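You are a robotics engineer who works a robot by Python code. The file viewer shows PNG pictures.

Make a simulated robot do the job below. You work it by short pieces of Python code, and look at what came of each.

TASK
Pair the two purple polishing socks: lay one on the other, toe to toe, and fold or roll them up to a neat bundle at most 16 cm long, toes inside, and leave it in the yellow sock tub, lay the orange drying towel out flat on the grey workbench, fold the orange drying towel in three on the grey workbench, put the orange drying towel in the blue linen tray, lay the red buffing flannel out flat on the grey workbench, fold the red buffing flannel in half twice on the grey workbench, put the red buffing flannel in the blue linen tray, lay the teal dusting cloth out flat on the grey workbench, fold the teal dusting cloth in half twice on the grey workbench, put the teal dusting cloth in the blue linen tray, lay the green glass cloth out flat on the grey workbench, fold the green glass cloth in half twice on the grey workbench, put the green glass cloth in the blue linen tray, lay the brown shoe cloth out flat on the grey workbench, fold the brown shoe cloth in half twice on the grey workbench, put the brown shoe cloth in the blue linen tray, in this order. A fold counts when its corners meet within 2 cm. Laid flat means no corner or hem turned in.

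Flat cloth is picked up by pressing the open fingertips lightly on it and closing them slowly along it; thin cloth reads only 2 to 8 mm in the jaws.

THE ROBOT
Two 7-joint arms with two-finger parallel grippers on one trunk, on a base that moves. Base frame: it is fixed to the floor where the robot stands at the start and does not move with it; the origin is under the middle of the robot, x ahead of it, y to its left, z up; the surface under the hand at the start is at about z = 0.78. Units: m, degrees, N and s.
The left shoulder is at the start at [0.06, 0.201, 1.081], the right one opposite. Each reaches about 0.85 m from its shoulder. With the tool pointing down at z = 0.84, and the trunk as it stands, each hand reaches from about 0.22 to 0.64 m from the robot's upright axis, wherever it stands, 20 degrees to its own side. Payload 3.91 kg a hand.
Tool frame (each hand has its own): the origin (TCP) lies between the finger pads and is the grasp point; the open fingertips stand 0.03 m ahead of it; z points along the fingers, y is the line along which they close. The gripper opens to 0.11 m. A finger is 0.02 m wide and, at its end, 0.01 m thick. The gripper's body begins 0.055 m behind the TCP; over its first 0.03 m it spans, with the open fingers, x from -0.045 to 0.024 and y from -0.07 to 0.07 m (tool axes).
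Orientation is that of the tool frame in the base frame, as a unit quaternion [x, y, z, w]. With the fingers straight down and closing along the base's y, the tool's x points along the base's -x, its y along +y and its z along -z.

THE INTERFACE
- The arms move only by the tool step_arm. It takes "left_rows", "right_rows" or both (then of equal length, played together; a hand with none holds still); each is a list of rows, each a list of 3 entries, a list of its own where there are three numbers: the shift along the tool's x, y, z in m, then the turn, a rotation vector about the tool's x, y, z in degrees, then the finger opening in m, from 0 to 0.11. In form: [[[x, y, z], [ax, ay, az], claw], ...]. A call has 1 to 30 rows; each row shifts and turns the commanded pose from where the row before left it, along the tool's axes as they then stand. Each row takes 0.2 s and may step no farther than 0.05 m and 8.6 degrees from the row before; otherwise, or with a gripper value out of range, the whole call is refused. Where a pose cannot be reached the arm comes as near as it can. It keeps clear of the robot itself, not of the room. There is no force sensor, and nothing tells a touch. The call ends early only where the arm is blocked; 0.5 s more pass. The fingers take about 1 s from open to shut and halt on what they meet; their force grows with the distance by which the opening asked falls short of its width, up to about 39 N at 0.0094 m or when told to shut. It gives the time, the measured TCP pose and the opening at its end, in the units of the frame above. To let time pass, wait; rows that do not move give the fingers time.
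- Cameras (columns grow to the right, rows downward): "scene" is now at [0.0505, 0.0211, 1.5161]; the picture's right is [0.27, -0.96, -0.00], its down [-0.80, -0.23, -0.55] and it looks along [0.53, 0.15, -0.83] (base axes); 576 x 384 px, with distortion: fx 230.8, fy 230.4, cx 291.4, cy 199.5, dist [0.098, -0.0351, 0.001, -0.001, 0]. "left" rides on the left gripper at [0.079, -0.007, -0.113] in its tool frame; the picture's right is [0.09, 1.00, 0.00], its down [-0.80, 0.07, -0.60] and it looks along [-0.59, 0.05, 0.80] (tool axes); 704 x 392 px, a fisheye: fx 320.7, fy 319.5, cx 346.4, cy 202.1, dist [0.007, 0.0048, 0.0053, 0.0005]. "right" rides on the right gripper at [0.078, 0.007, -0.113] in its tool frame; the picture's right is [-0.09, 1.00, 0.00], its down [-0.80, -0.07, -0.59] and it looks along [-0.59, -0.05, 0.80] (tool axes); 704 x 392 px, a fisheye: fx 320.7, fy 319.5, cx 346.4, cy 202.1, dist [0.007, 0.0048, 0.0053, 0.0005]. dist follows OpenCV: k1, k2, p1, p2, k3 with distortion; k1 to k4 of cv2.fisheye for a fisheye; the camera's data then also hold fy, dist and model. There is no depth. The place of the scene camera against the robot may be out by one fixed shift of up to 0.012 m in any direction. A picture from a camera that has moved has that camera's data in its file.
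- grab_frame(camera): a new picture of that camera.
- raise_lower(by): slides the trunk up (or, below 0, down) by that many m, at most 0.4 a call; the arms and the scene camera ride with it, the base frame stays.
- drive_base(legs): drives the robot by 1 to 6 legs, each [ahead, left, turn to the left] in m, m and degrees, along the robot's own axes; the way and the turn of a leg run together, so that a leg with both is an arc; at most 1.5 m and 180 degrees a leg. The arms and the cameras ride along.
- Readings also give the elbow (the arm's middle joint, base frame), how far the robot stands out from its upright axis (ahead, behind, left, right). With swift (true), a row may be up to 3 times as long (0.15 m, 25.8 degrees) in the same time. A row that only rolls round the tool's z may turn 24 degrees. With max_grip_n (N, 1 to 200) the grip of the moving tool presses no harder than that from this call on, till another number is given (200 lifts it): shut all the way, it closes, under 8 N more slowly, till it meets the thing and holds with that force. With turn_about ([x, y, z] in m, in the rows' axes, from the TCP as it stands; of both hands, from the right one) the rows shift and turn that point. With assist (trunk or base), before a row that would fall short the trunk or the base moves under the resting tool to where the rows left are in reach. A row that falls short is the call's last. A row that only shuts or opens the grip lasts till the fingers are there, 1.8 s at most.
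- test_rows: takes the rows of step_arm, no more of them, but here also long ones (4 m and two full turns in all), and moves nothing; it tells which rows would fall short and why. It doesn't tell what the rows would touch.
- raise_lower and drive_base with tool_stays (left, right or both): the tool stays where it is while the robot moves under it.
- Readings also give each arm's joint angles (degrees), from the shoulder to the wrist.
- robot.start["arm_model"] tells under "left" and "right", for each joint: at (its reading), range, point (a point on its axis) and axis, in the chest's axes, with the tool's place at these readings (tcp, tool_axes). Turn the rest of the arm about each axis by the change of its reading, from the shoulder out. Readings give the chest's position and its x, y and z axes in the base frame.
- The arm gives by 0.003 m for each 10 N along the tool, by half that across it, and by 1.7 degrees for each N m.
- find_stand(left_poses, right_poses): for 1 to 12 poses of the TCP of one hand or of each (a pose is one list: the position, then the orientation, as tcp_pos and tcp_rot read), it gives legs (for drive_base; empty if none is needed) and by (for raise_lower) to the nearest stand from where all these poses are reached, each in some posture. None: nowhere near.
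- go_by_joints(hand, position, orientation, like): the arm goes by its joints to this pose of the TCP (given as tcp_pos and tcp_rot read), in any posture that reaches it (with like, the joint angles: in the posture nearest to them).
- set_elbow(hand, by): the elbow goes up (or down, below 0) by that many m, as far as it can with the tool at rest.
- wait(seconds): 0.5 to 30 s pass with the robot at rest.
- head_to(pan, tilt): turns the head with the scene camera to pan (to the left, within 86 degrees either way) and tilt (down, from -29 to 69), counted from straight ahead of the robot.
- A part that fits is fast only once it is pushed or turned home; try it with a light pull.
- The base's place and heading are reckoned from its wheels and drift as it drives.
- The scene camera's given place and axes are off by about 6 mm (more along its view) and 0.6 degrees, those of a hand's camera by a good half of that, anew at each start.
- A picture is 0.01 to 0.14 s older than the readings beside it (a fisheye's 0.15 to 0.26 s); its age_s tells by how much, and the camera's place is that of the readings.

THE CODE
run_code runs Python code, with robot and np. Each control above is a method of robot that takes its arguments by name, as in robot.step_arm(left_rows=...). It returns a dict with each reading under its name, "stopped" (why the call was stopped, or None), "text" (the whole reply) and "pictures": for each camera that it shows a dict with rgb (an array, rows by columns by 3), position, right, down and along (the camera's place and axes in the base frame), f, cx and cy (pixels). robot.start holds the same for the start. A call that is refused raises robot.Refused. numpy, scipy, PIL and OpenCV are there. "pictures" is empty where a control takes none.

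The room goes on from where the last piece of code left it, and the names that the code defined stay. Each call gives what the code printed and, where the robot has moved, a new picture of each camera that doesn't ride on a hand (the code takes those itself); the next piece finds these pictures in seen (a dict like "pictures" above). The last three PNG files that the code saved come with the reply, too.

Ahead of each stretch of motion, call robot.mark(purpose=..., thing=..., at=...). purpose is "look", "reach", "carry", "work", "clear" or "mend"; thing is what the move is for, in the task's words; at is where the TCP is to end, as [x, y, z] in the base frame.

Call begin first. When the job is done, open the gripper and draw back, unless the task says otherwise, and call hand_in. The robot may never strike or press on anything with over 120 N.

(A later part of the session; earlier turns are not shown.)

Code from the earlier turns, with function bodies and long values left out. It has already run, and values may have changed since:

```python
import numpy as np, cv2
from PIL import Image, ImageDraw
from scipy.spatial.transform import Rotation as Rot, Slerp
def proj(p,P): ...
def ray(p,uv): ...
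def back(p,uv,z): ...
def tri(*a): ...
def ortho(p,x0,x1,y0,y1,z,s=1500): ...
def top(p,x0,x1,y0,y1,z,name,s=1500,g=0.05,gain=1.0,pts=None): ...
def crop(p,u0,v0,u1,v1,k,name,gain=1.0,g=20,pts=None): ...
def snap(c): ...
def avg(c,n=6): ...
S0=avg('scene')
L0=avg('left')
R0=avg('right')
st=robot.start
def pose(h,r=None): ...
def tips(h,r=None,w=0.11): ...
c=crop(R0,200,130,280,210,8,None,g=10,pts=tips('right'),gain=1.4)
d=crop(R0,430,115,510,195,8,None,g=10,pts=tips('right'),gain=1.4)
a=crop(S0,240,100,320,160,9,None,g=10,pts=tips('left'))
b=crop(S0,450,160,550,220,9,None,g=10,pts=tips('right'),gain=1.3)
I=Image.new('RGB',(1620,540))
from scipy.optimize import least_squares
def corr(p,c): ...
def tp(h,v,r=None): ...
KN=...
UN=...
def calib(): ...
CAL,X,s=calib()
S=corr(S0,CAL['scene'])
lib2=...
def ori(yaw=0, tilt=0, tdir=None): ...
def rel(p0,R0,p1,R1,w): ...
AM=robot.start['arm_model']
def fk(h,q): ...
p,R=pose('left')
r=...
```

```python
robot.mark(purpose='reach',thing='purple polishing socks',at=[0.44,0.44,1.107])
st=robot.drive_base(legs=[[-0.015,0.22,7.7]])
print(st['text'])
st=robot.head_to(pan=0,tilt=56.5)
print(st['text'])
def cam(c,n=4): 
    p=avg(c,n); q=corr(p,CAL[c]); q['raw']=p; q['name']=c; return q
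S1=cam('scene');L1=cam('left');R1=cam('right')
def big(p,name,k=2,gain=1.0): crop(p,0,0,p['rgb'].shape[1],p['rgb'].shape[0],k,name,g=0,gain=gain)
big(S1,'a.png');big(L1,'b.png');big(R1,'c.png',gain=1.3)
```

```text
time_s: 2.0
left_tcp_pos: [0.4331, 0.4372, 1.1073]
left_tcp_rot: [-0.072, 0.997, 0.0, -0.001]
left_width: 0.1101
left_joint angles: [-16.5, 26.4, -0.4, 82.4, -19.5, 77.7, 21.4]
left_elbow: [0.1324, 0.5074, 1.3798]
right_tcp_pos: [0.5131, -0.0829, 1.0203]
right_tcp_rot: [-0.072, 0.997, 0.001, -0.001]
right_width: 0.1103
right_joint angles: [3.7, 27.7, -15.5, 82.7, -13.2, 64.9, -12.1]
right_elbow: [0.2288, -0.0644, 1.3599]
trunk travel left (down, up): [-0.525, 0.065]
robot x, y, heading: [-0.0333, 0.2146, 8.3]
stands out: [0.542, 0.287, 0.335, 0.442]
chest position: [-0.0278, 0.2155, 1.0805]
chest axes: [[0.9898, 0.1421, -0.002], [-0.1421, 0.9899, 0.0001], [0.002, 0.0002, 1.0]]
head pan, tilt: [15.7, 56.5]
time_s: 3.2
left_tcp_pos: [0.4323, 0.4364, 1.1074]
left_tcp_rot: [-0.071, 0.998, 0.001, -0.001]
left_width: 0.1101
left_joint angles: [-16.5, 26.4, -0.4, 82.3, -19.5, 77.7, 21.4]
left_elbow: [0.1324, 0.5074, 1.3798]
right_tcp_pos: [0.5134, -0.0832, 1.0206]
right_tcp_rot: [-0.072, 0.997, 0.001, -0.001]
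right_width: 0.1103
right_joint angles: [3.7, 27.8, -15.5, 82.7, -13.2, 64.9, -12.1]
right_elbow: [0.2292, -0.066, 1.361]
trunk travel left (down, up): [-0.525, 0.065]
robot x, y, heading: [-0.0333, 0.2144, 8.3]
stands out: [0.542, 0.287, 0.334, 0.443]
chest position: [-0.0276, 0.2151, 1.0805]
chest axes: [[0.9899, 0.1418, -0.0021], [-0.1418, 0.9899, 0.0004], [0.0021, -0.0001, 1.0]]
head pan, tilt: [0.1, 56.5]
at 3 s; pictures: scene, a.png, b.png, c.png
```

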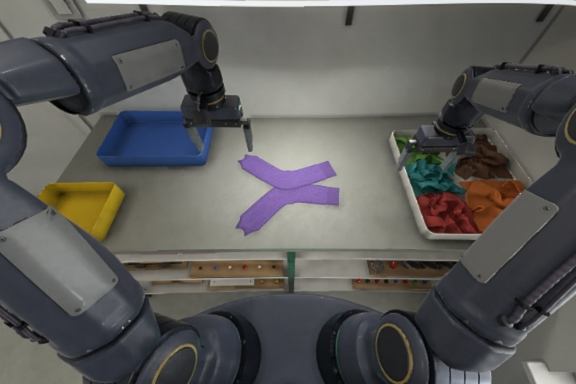

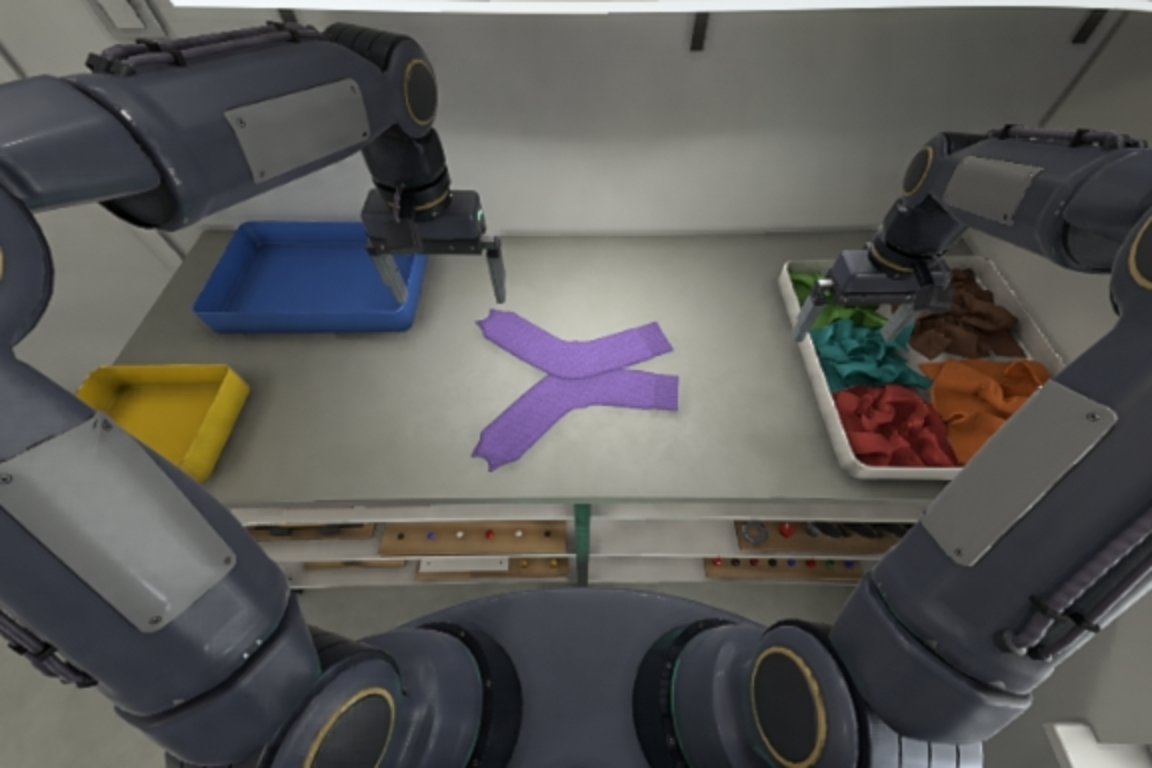

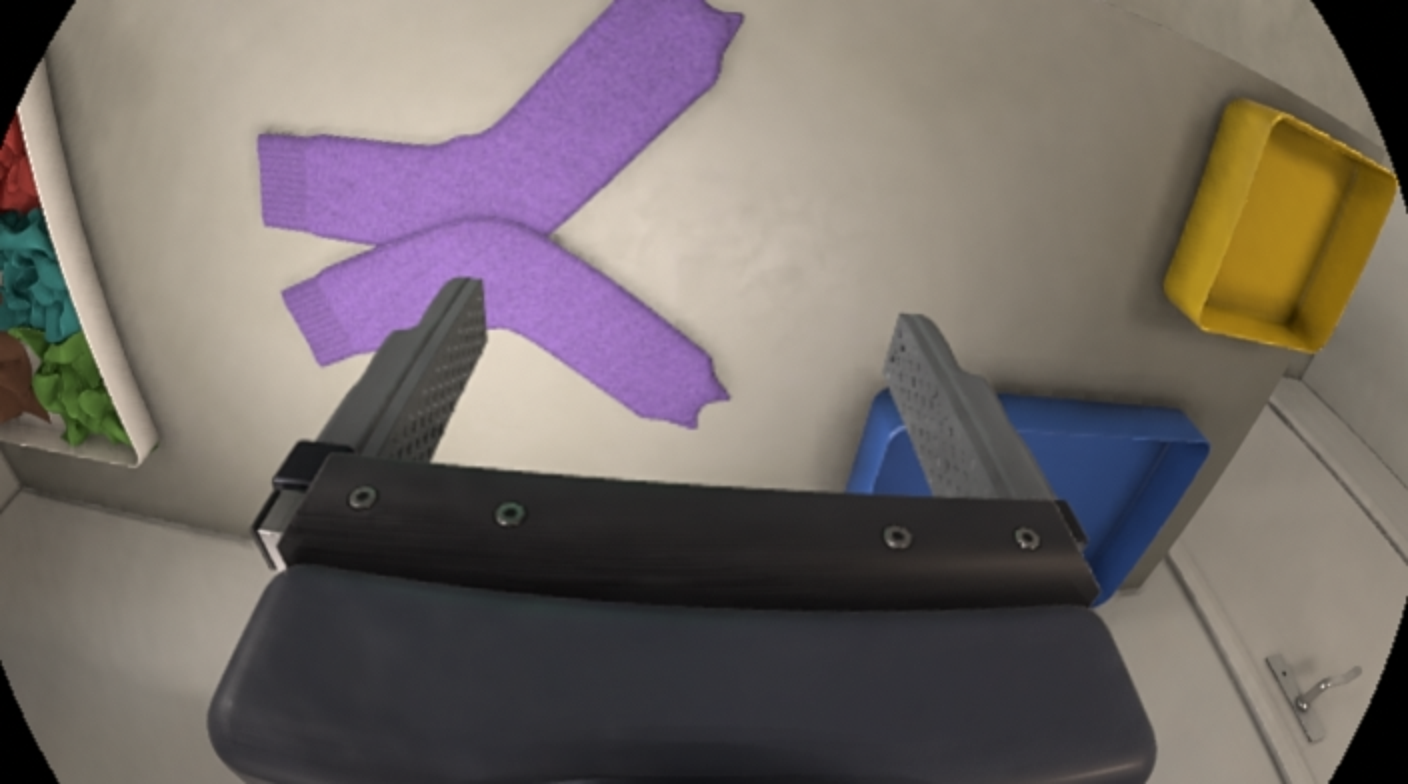

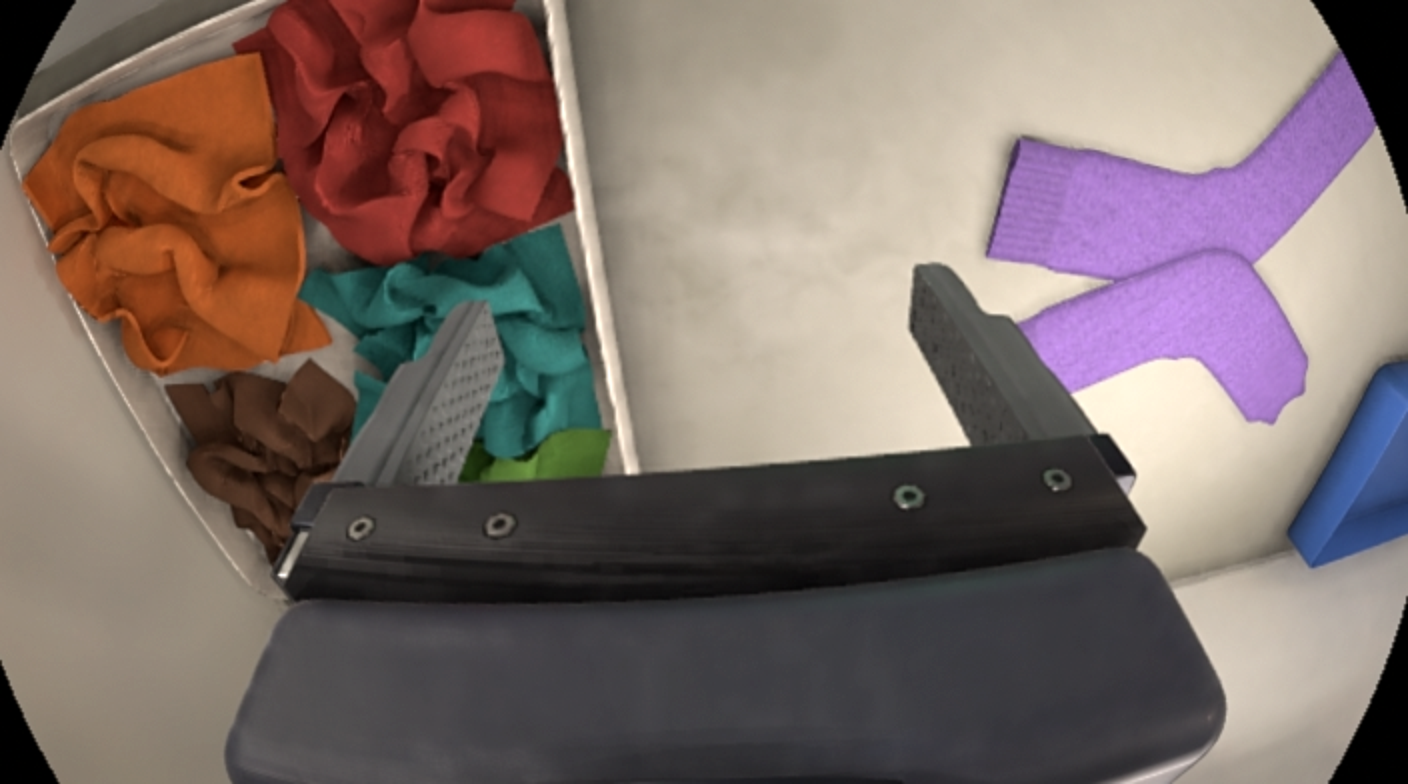

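```python
crop(S1,225,110,350,245,8,'a.png',g=10,pts=list(X)+list(tips('left')))
crop(L1,115,0,385,225,5,'b.png',g=10,pts=X)
crop(R1,480,50,680,225,6,'c.png',g=10,pts=X)
```

```text
at 3 s; pictures: a.png, b.png, c.png
```

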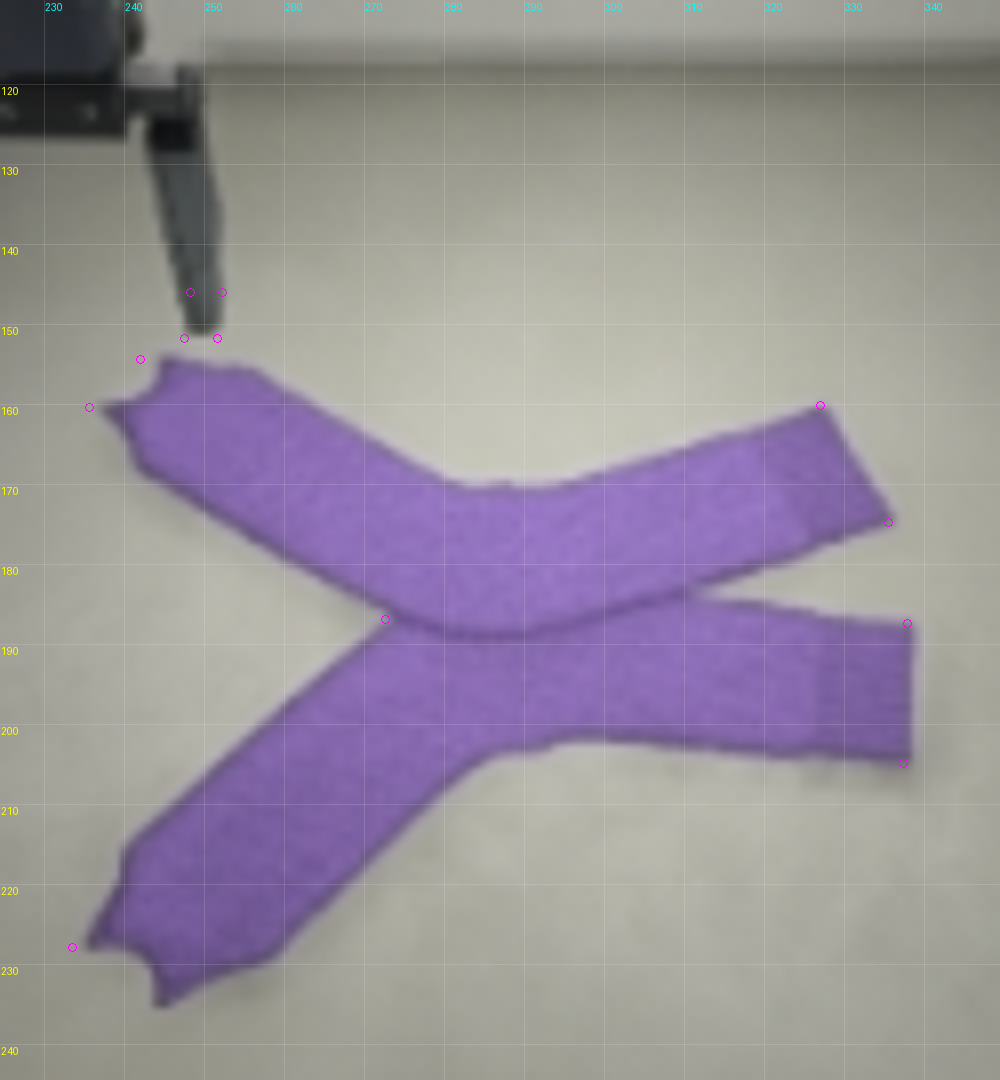

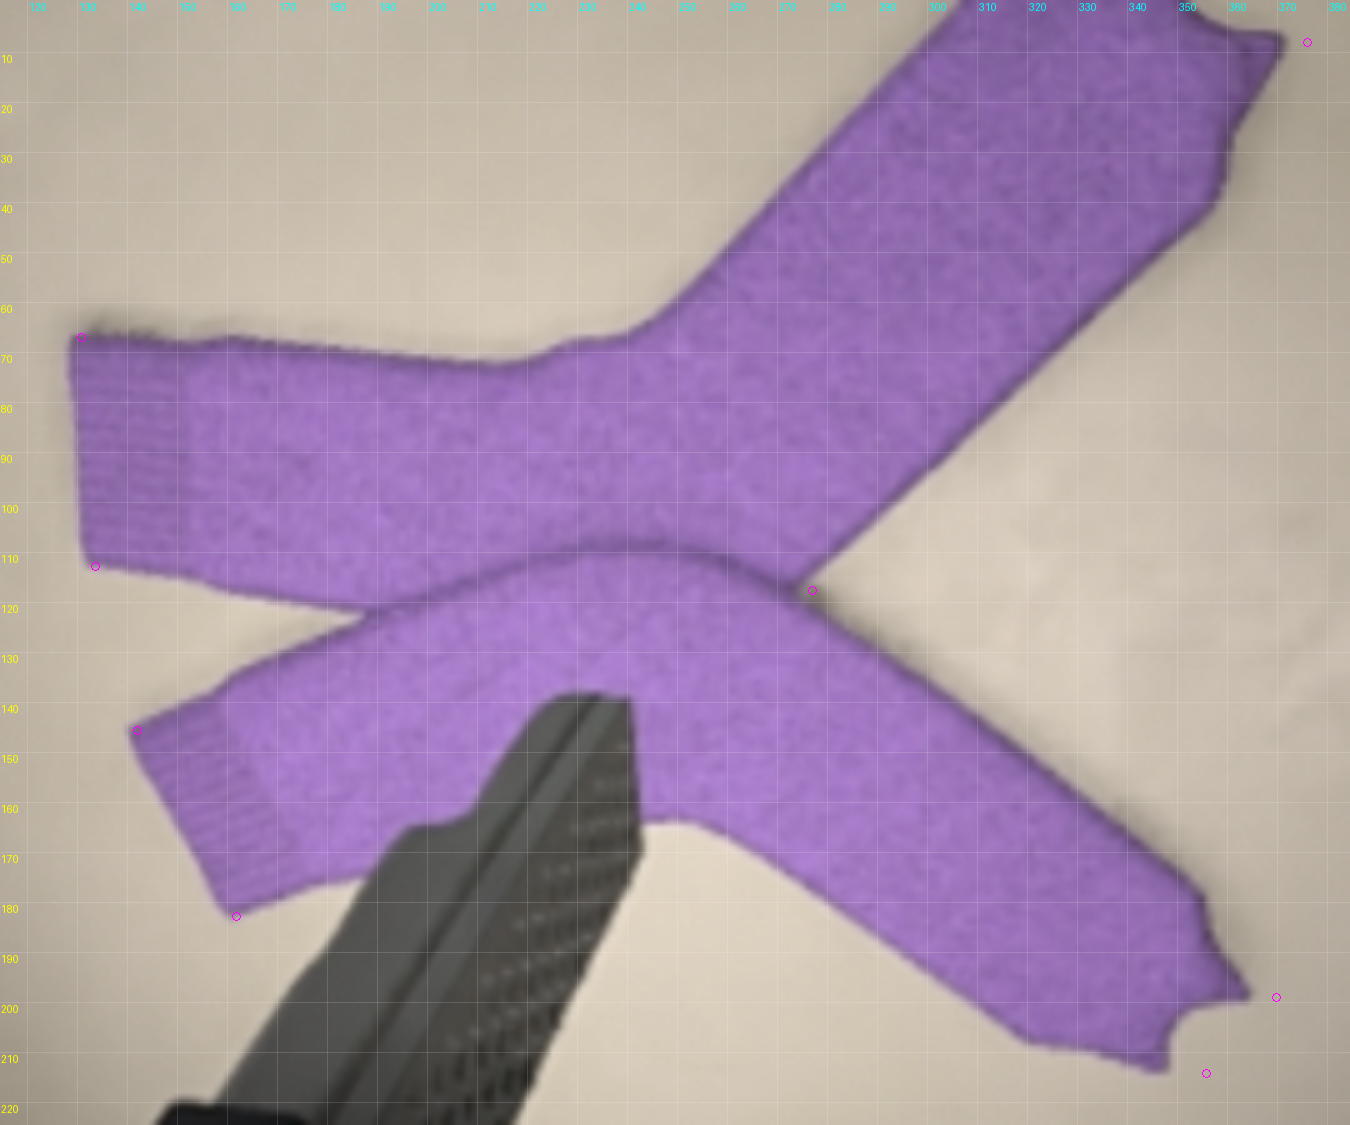

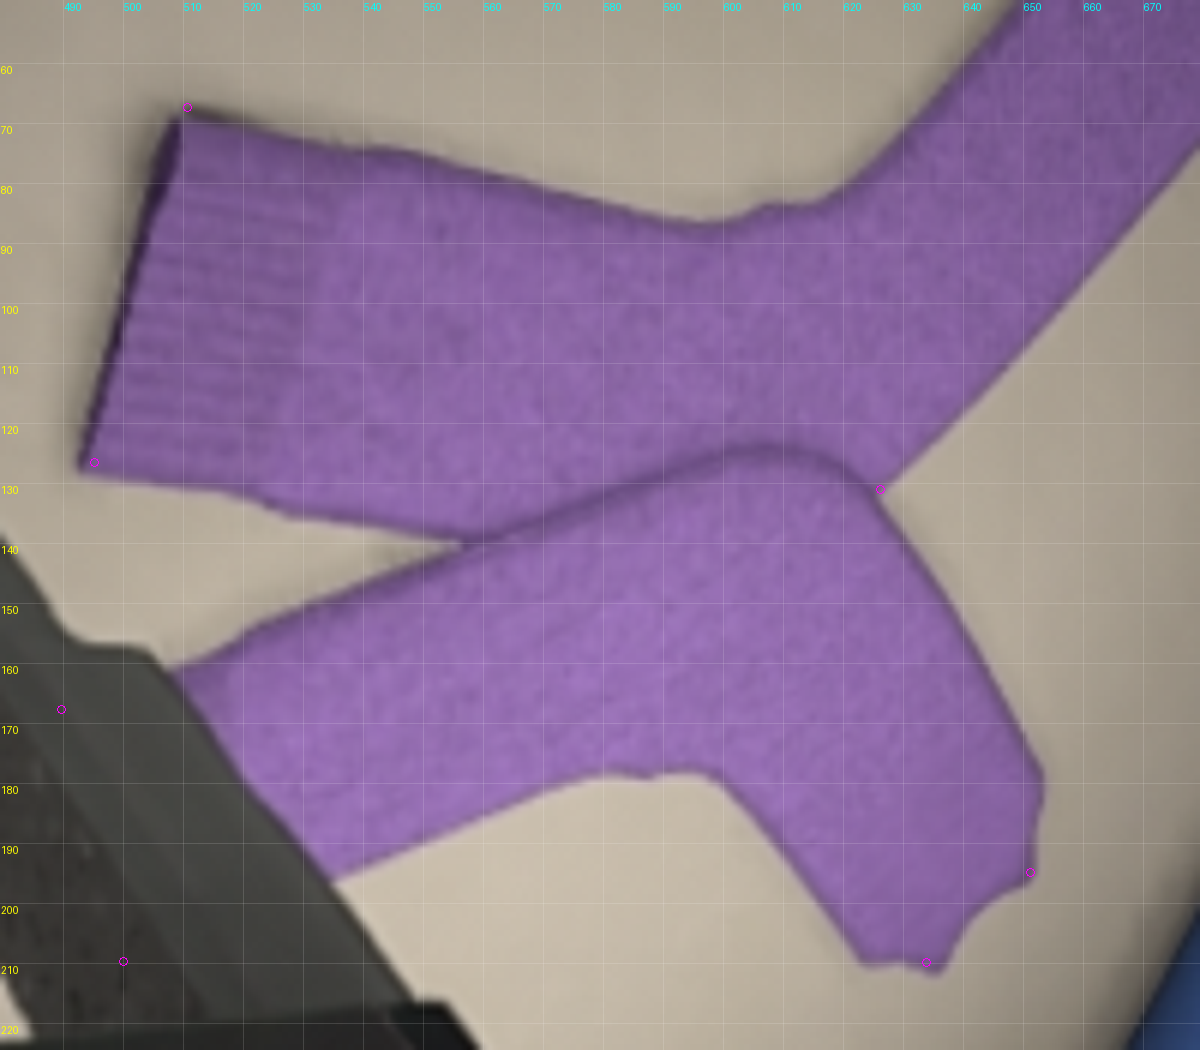

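```python
s1,l1,r1=S1['raw'],L1['raw'],R1['raw']
for p in(s1,l1,r1): p['stand']=1
UN[0]+=[('scene',s1,(338.3,204.5)),('left',l1,(128.7,67.3)),('right',r1,(509.5,69))]
UN[1]+=[('scene',s1,(338.6,187.8)),('left',l1,(131.5,112.6)),('right',r1,(493.5,128))]
UN[2]+=[('scene',s1,(336.3,174.6)),('left',l1,(140,145.6))]
UN[3]+=[('scene',s1,(327.6,160.2)),('left',l1,(160,183))]
UN[4]+=[('scene',s1,(236.8,160.4)),('left',l1,(365,199.3)),('right',r1,(651.8,196))]
UN[5]+=[('scene',s1,(244.6,153.8)),('left',l1,(348,214.3)),('right',r1,(636,212))]
UN[6]+=[('scene',s1,(234.8,228)),('left',l1,(372,6.5))]
UN[7]+=[('scene',s1,(273.6,186.8)),('left',l1,(273.5,117)),('right',r1,(625.5,131.3))]
KN.append(('scene',s1,tp('left',[.01,-.055,.03]),(247.6,151.3)))
def shiftcam(p,o):
    if not p.get('stand'): return p
    q=dict(p); Rz=Rot.from_euler('z',o[2],degrees=True); c=np.array([-.03,.21,0])
    q['position']=Rz.apply(p['position']-c)+c+[o[0],o[1],0]
    for k in('right','down','along'): q[k]=Rz.apply(p[k])
    return q
def calib():
    X0=[tri(*[(p,uv) for _,p,uv in o])[0] for o in UN]
    def un(x): return {'left':x[:6],'right':x[6:12],'scene':x[12:21]}
    def f(x):
        C=un(x);r=[]
        for h in('left','right'): r+=list(C[h]/[.0025,.0025,.004,.3,.3,.3])
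        r+=list(C['scene']/[.004,.004,.008,.5,.5,.5,.006,.006,.006]); r+=list(x[21:24]/[.005,.005,.5])
        for c,p,P,uv in KN: r+=list((proj(corr(p,C[c]),P)-uv)/(1.5 if c!='scene' else .7))
        for i,o in enumerate(UN):
            for c,p,uv in o: r+=list((proj(shiftcam(corr(p,C[c]),x[21:24]),x[24+3*i:27+3*i])-uv)/.6)
        return np.array(r)
    s=least_squares(f,np.r_[np.zeros(24),np.ravel(X0)],x_scale='jac')
    return un(s.x),s.x[24:].reshape(-1,3),s
CAL,X,s=calib()
print(CAL,X,s.x[21:24],s.fun.round(1),sep='\n')
W0=np.array([-.0333,.2144,0]); WR=Rot.from_euler('z',8.2,degrees=True)
def toW(P): return WR.inv().apply(np.asarray(P,float)-W0)
def toB(P): return WR.apply(np.asarray(P,float))+W0
def camW(raw,c):
    q=corr(raw,CAL[c]); q['position']=toW(q['position'])
    for k in('right','down','along'): q[k]=WR.inv().apply(q[k])
    q['raw']=raw;q['name']=c; return q
def cam(c,n=4): return camW(avg(c,n),c)
S1=camW(s1,'scene');L1=camW(l1,'left');R1=camW(r1,'right');S0w=camW(S0,'scene');L0w=camW(L0,'left');R0w=camW(R0,'right')
print(toW(X))
print('lamp',tri((S0w,(567,14)),(S1,(575,3))), 'bracket',tri((S0w,(324,26)),(S1,(348.5,25))))
top(S1,0.25,1.05,-1.0,1.05,0.776,'a.png',s=750,g=0.1)
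top(L1,0.35,0.85,-0.3,0.35,0.78,'b.png',s=2000)
```

```text
{'left': array([-0.0009, -0.0007, -0.0046,  0.0035,  0.4201, -0.1165]), 'right': array([-0.0026,  0.0033,  0.0008, -0.0934,  0.1772,  0.4289]), 'scene': array([ 0.0018,  0.0011,  0.0126, -0.3425,  0.4285,  0.5216,  0.0038, -0.0033, -0.0073])}
[[0.4928 0.1105 0.783 ]
 [0.5727 0.1102 0.7806]
 [0.6348 0.121  0.7791]
 [0.7027 0.1594 0.7849]
 [0.6581 0.5306 0.779 ]
 [0.6997 0.5106 0.7762]
 [0.3555 0.4589 0.7772]
 [0.5432 0.3579 0.7791]]
[-0.0012  0.0025  0.0302]
[-0.3 -0.3 -1.2  0.   1.4 -0.4 -1.   1.3  0.2 -0.3  0.6  1.4  0.4  0.3  1.6 -0.7  0.9  1.   0.6 -0.6 -1.2 -0.2  0.5  0.1 -0.2 -0.6 -0.1  0.3  0.3 -0.5 -0.2
  0.7 -0.1 -0.3  0.5  0.7 -0.4 -0.3 -0.2  0.2 -0.1  0.1  0.3 -0.4 -0.3 -0.6  1.4 -0.1 -0.7 -0.8 -0.3  0.8  0.1  0.7 -0.1  0.   0.5  0.9 -1.3  0.2 -0.2  0.2
 -0.  -0.2 -0.6 -0.4  0.  -0.1  0.1  0.1  0.2  0.3  0.  -0.7  0.2  0.3 -0.1 -0.4 -0.2  0.2  0.1 -0.1  0.   0.3 -0.2  0.3  0.1  0.1  0.1 -0.8 -0.   1.4 -0.1
  0.3 -0.1  0.  -0.  -0.3 -0.   0.2  0.1 -0.2  0.5 -0.4  0.2 -0.2  0.  -0.3 -0.3  0.5  0.9 -0.6 -0.4  0.1  0.1  0.3  0.3 -1.1  0.1 -0.9  0.1  0.3 -0.  -0.3
 -0.   0.8  0.3 -0.4  0.6  0.7 -0.1  0.1 -0.1  0.4 -0.   0.2]
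[[ 0.5059 -0.1779  0.783 ]
 [ 0.5849 -0.1896  0.7806]
 [ 0.648  -0.1878  0.7791]
 [ 0.7207 -0.1594  0.7849]
 [ 0.7295  0.2144  0.779 ]
 [ 0.7678  0.1887  0.7762]
 [ 0.4197  0.1865  0.7772]
 [ 0.591   0.0598  0.7791]]
lamp (array([ 0.9613, -0.8798,  1.2087]), [0.0009, 0.0009]) bracket (array([ 0.9891, -0.2066,  1.1439]), [0.0006, 0.0006])
at 3 s; pictures: a.png, b.png
```

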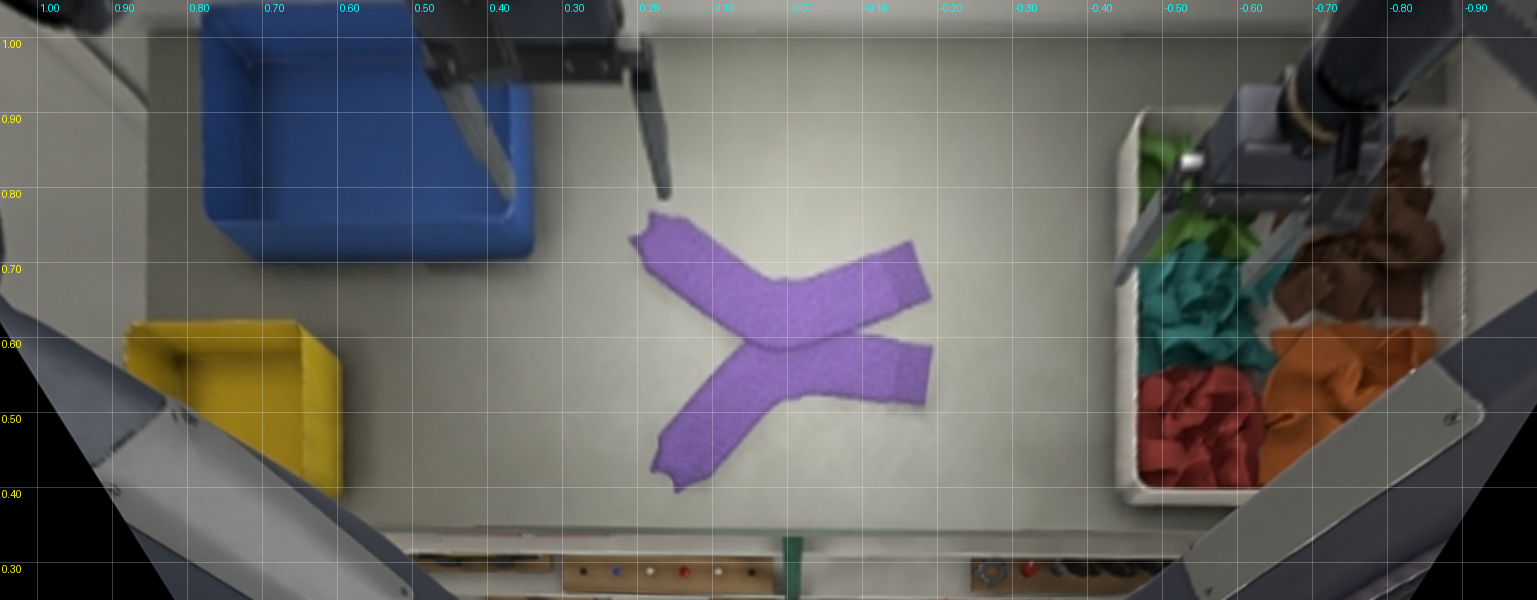

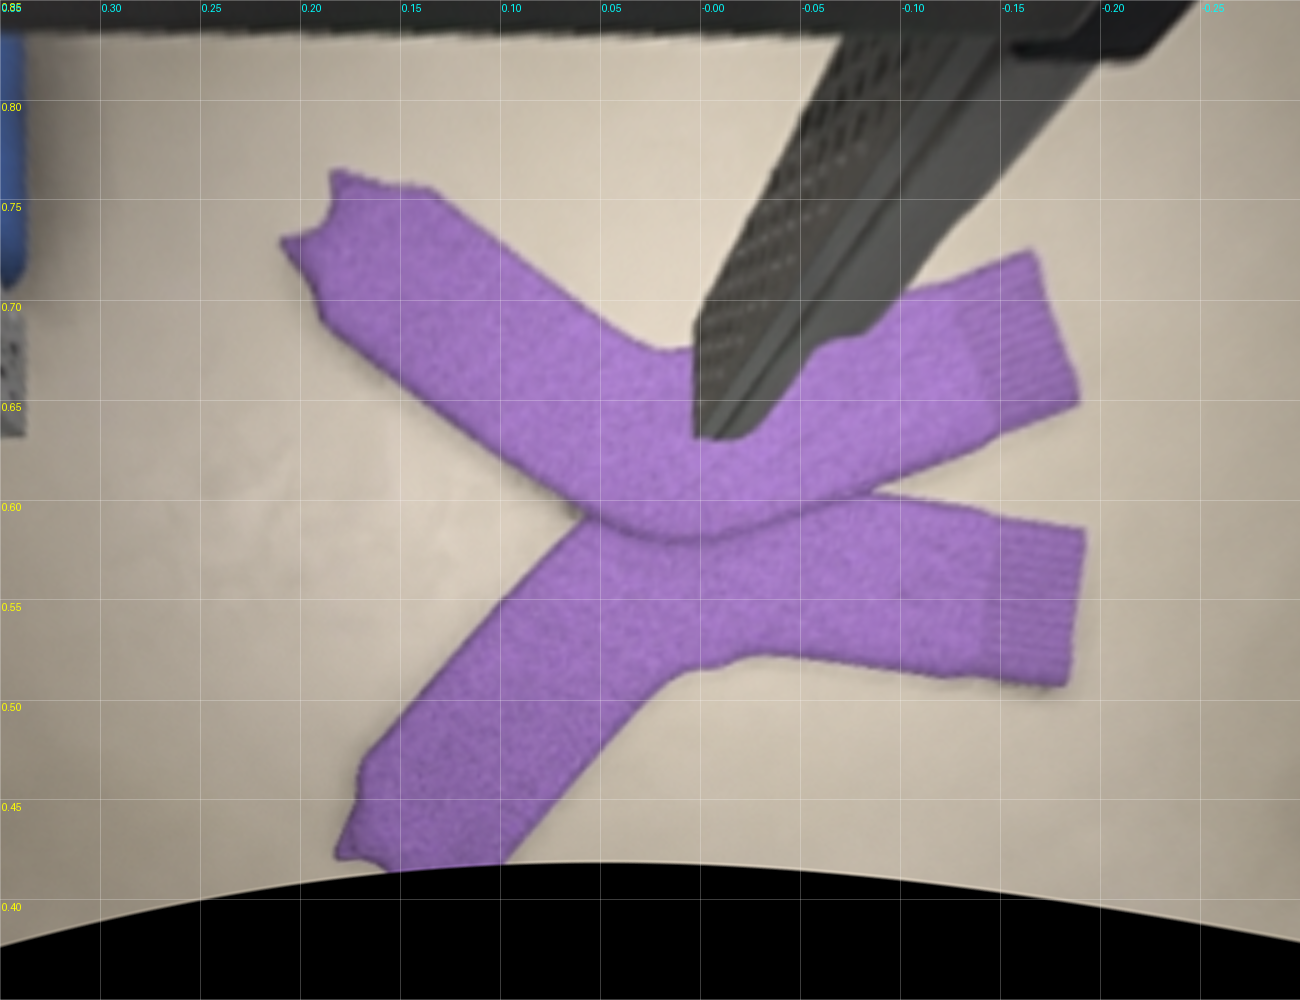

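```python
lib3=r'''
from scipy.interpolate import PchipInterpolator, CubicHermiteSpline
TIP=np.array([0,0,.03])
HS=('left','right')
def meas(h):
    p,R=pose(h,st); R=WR.inv()*R; return toW(p)+R.apply(TIP),R
CMD={}
def sync(hs=HS):
    for h in hs:
        p,R=meas(h); CMD[h]=(p,R,CMD[h][2] if h in CMD else 0.11)
def plan(keys,v=.2,om=35,T=None,start=None):
    start=start or CMD
    n=max(len(k) for k in keys.values()); K={}
    for h,ks in keys.items():
        cur=start[h]; L=[cur]
        for i in range(n):
            k=ks[i] if i<len(ks) else None
            if k is not None:
                k=tuple(k)+(None,)*(3-len(k))
                cur=(cur[0] if k[0] is None else np.array(k[0],float),cur[1] if k[1] is None else k[1],cur[2] if k[2] is None else k[2])
            L.append(cur)
        K[h]=L
    vs=v if hasattr(v,'__len__') else [v]*n
    dt=np.array([max([.2]+[max(np.linalg.norm(L[i+1][0]-L[i][0])/vs[i],np.degrees((L[i][1].inv()*L[i+1][1]).magnitude())/om) for L in K.values()]) for i in range(n)])
    if T is not None: dt=np.array([max(a,b) for a,b in zip(dt,T)])
    dt[0]+=.12; dt[-1]+=.12
    for it in range(60):
        N=int(np.ceil(dt.sum()/.2-1e-6)); t=np.r_[0,np.cumsum(dt)]; t*=N*.2/t[-1]; ts=np.arange(1,N+1)*.2; ts[-1]=t[-1]
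        def sp(Y):
            Y=np.array(Y,float); d=PchipInterpolator(t,Y)(t,1); d[0]=.5*(Y[1]-Y[0])/(t[1]-t[0]); d[-1]=.3*(Y[-1]-Y[-2])/(t[-1]-t[-2])
            return CubicHermiteSpline(t,Y,d)(ts)
        rows={};poses={};ok=True
        for h,L in K.items():
            P=sp([k[0] for k in L]); Wd=np.interp(ts,t,[k[2] for k in L])
            a=np.r_[0,np.cumsum([(L[i][1].inv()*L[i+1][1]).magnitude()+1e-9 for i in range(n)])]
            Rs=Slerp(a,Rot.concatenate([k[1] for k in L]))(np.clip(sp(a),0,a[-1]))
            p0,R0=L[0][0]-L[0][1].apply(TIP),L[0][1]; rr=[];pp=[]
            for i in range(N):
                p1=P[i]-Rs[i].apply(TIP); r=rel(p0,R0,p1,Rs[i],np.clip(Wd[i],0,.11)); rr.append(r); pp.append((P[i],Rs[i],float(Wd[i]))); p0,R0=p1,Rs[i]
                if np.linalg.norm(r[0])>.0495 or np.linalg.norm(r[1])>8.5: ok=False
            rows[h]=rr;poses[h]=pp
        if ok: return rows,poses
        dt*=1.04
    raise Exception('plan')
def kk(L,R):
    return {h:k for h,k in (('left',L),('right',R)) if k}
def test(L=None,R=None,**kw):
    rows,poses=plan(kk(L,R),**kw); N=len(next(iter(rows.values()))); step=int(np.ceil(N/30)); A={}
    for h in rows:
        idx=list(range(N-1,-1,-step))[::-1]; c=CMD[h]; rr=[]
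        for i in idx:
            k=poses[h][i]; rr.append(rel(c[0]-c[1].apply(TIP),c[1],k[0]-k[1].apply(TIP),k[1],np.clip(k[2],0,.11))); c=k
        A[h+'_rows']=rr
    t=robot.test_rows(**A)['text']; print('test',N,t); return t.startswith('every')
def report(hs=HS):
    for h in hs:
        p,R=meas(h); c=CMD[h]
        print(h,'tip',p.round(4),'err mm',((p-c[0])*1000).round(1),'deg %.1f'%np.degrees((c[1].inv()*R).magnitude()),'w',st[h+'_width'],'q',st[h+'_joint angles'],'elb',toW(st[h+'_elbow']).round(2))
class Halt(Exception): pass
def move(L=None,R=None,quiet=False,opt={},**kw):
    global st
    rows,poses=plan(kk(L,R),**kw); N=len(next(iter(rows.values())))
    nc=int(np.ceil(N/30)); cuts=np.linspace(0,N,nc+1).round().astype(int)
    for a,b in zip(cuts[:-1],cuts[1:]):
        st=robot.step_arm(**{h+'_rows':rows[h][a:b] for h in rows},**opt)
        for h in rows: CMD[h]=poses[h][b-1]
        if st['stopped']:
            print('STOPPED',st['stopped']); report(); raise Halt(st['stopped'])
    if not quiet: print('t',st['time_s'],'rows',N); report(list(rows))
def mark(purpose,thing,tip,R=None):
    p=np.array(tip,float)-(R.apply(TIP) if R is not None else np.array([0,0,-.03]))
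    robot.mark(purpose=purpose,thing=thing,at=[round(float(x),3) for x in toB(p)])
def V(*a): return np.array(a,float)
def up(z): return V(0,0,z)
def edge(P,R):
    # tip centre such that the lowest edge of the fingertip is at P
    x=R.apply([1,0,0]); s=np.sign(x[2]) if abs(x[2])>.03 else 0
    return np.array(P,float)+s*.01*x
'''
open('lib3.py','w').write(lib3); exec(lib3)
sync()
ZT=0.775
Ra=ori(0,28)
gl=edge([.738,.152,ZT],Ra); gr=edge([.698,-.143,ZT],Ra)
Lk=[(gl+V(-.02,0,.05),Ra,.05)];Rk=[(gr+V(-.02,0,.05),Ra,.05)]
test(Lk+[(gl,Ra,.05)],Rk+[(gr,Ra,.05)])
mark('reach','purple polishing socks',gl,Ra)
move(Lk,Rk)
L2=cam('left');R2=cam('right')
big(L2,'a.png');big(R2,'b.png')
```

```text
test 12 every row is in reach
t 6.4 rows 10
left tip [0.7256 0.1527 0.8288] err mm [-1.3  0.7 -0.9] deg 0.2 w 0.0503 q [-7.4, 65.9, -8.1, 63.1, -29.6, 27.0, 24.6] elb [0.37 0.21 1.23]
right tip [ 0.6863 -0.1442  0.8278] err mm [-0.5 -1.2 -1.9] deg 0.4 w 0.0499 q [-16.4, 62.8, -20.6, 75.2, -14.9, 18.4, 19.1] elb [ 0.35 -0.17  1.26]
at 6 s; pictures: scene, a.png, b.png
```

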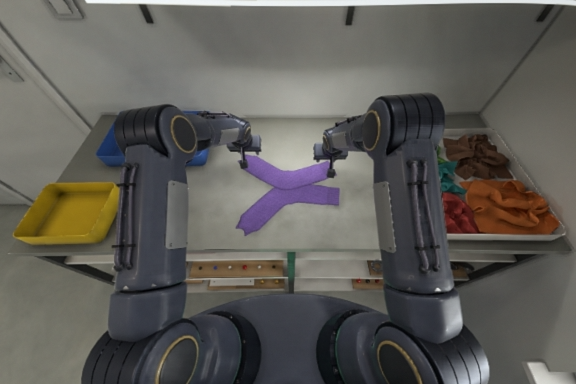

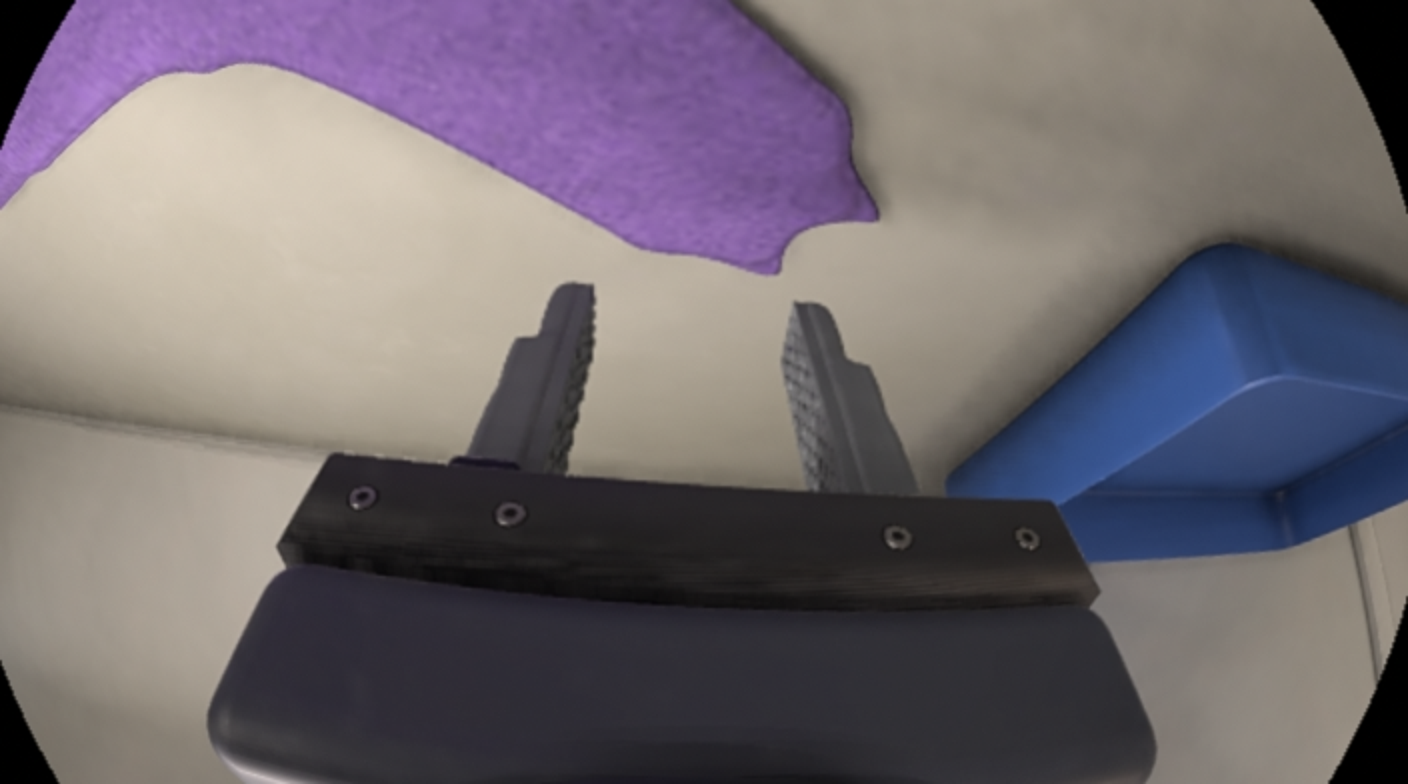

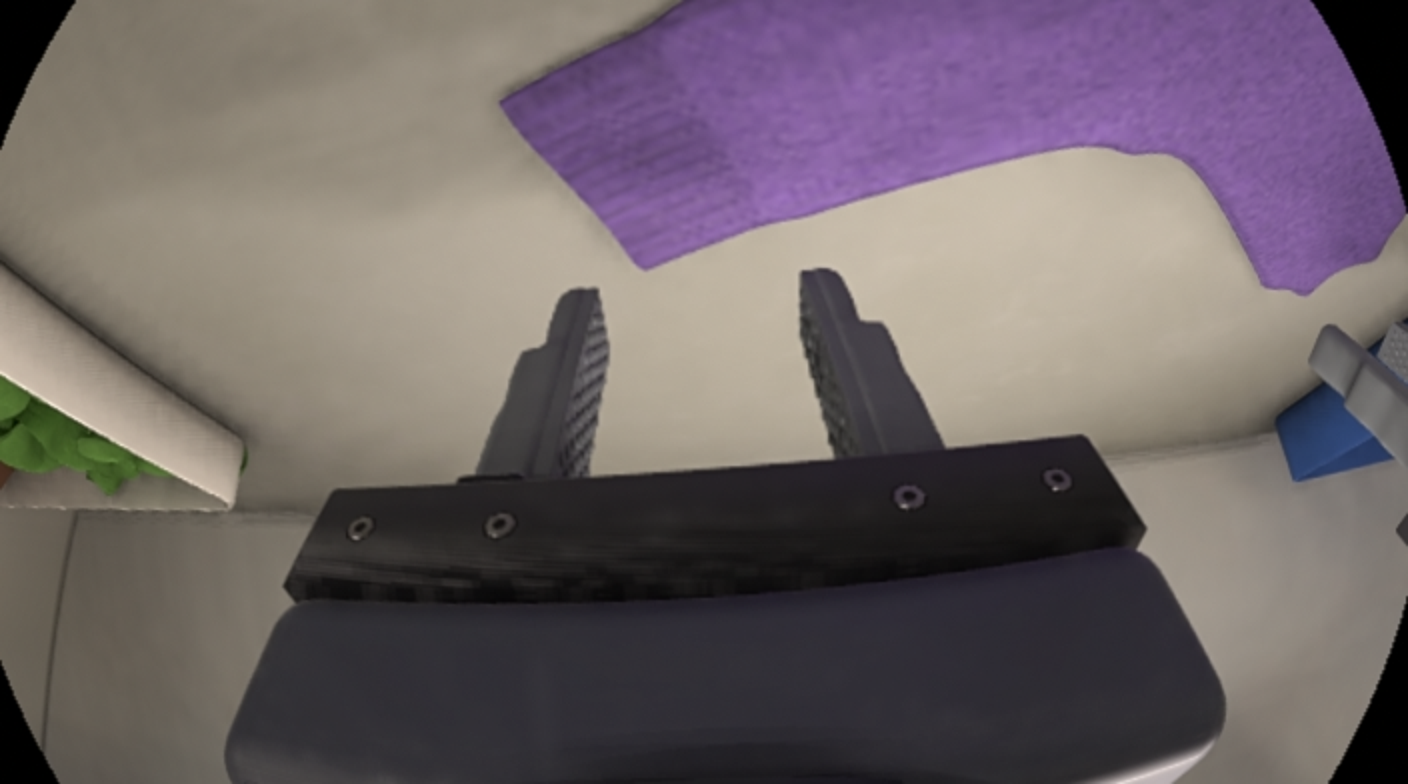

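```python
print(tri((L2,(439,109.5)),(L1,(365,199.3)),(S1,(236.8,160.4))))
print(tri((L2,(389,137)),(L1,(348,214.3)),(S1,(244.6,153.8))))
print(tri((R2,(249.5,51)),(L1,(140,145.6)),(S1,(336.3,174.6))))
print(tri((R2,(322,134.5)),(L1,(160,183)),(S1,(327.6,160.2))))
print(tri((L2,(389,137)),(R2,(653,147.5)),(L1,(348,214.3))))
a=top(L2,0.6,0.82,0.05,0.27,0.778,None,s=3000,g=.02,pts=[[.738,.127],[.738,.177]]);b=top(R2,0.6,0.82,-0.26,-0.04,0.78,None,s=3000,g=.02,pts=[[.698,-.118],[.698,-.168]])
def side(ims,name):
    I=Image.new('RGB',(sum(i.width for i in ims),max(i.height for i in ims)));x=0
    for i in ims: I.paste(i,(x,0));x+=i.width
    I.save(name)
side([a,b],'a.png')
S2=cam('scene')
crop(S2,200,110,380,245,7,'b.png',g=0)
```

```text
(array([0.7321, 0.212 , 0.7767]), [0.0009, 0.0006, 0.0014])
(array([0.7687, 0.1849, 0.7763]), [0.0003, 0.0006, 0.0003])
(array([ 0.6496, -0.1916,  0.7793]), [0.0013, 0.0011, 0.0003])
(array([ 0.7216, -0.1628,  0.786 ]), [0.0015, 0.0008, 0.0009])
(array([0.767 , 0.1846, 0.7791]), [0.001, 0.0017, 0.001])
at 6 s; pictures: a.png, b.png
```

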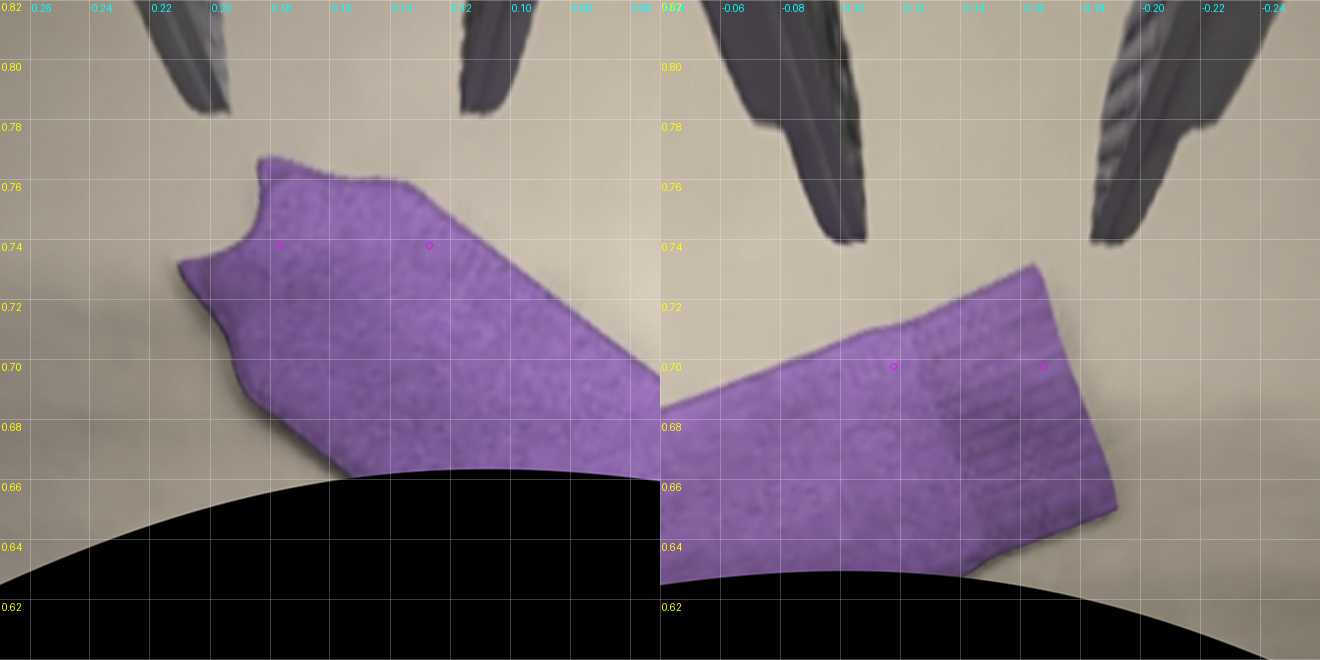

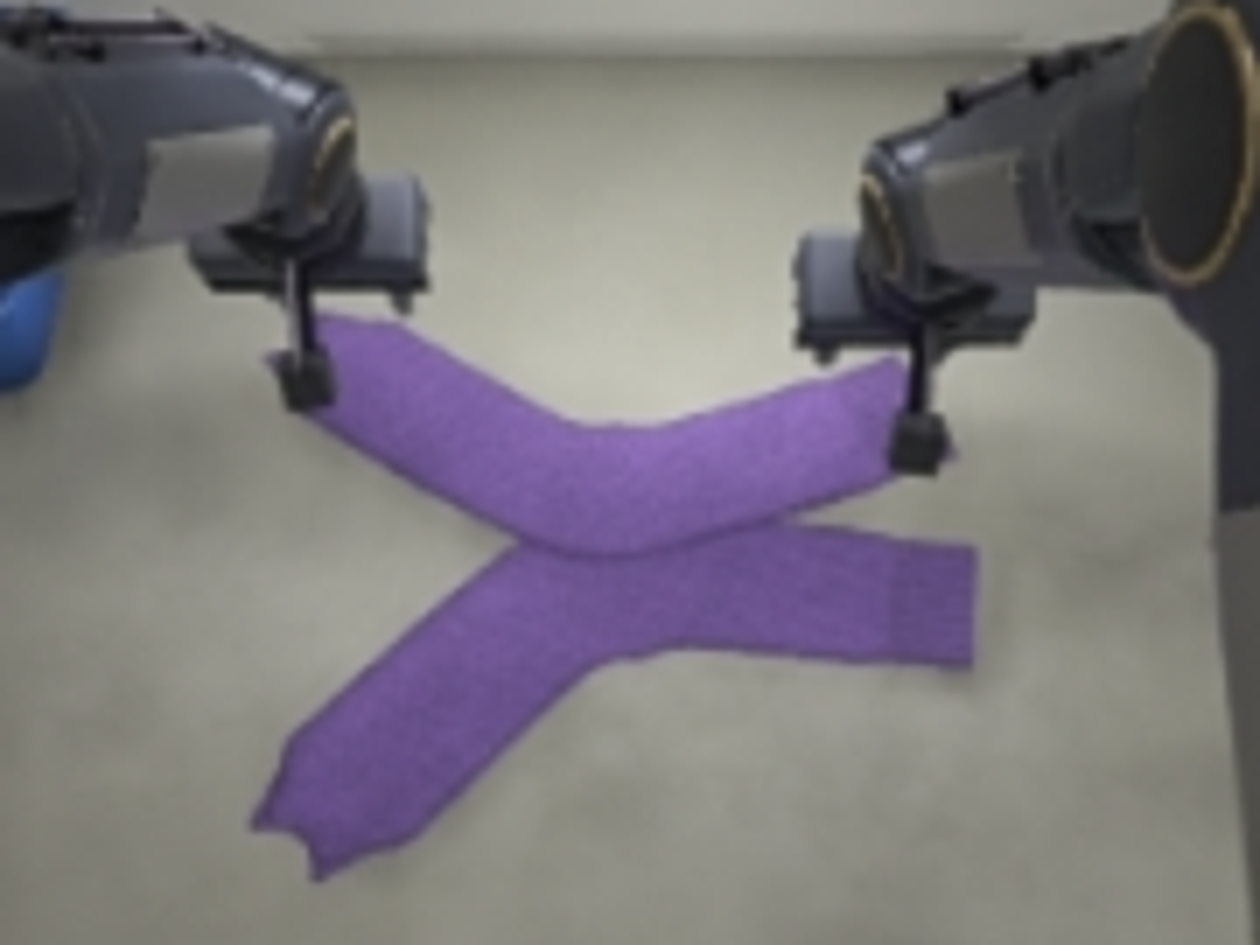

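```python
gl=edge([.738,.153,.776],Ra); gr=edge([.697,-.142,.776],Ra)
move([(gl+up(.012),),(gl,)],[(gr+up(.012),),(gr,)],v=[.1,.03])
L3=cam('left');R3=cam('right')
side([crop(L3,200,40,500,240,3,None,g=0),crop(R3,200,40,500,240,3,None,g=0)],'a.png')
```

```text
t 7.8 rows 6
left tip [0.7464 0.1545 0.7866] err mm [-0.5  1.5  5.9] deg 0.4 w 0.0503 q [-4.7, 74.2, -7.3, 54.0, -29.1, 26.7, 22.7] elb [0.39 0.21 1.18]
right tip [ 0.7065 -0.142   0.7871] err mm [0.7 0.  6.4] deg 0.5 w 0.0499 q [-13.6, 70.5, -19.9, 67.5, -14.5, 17.7, 18.9] elb [ 0.37 -0.17  1.21]
at 8 s; pictures: scene, a.png
```

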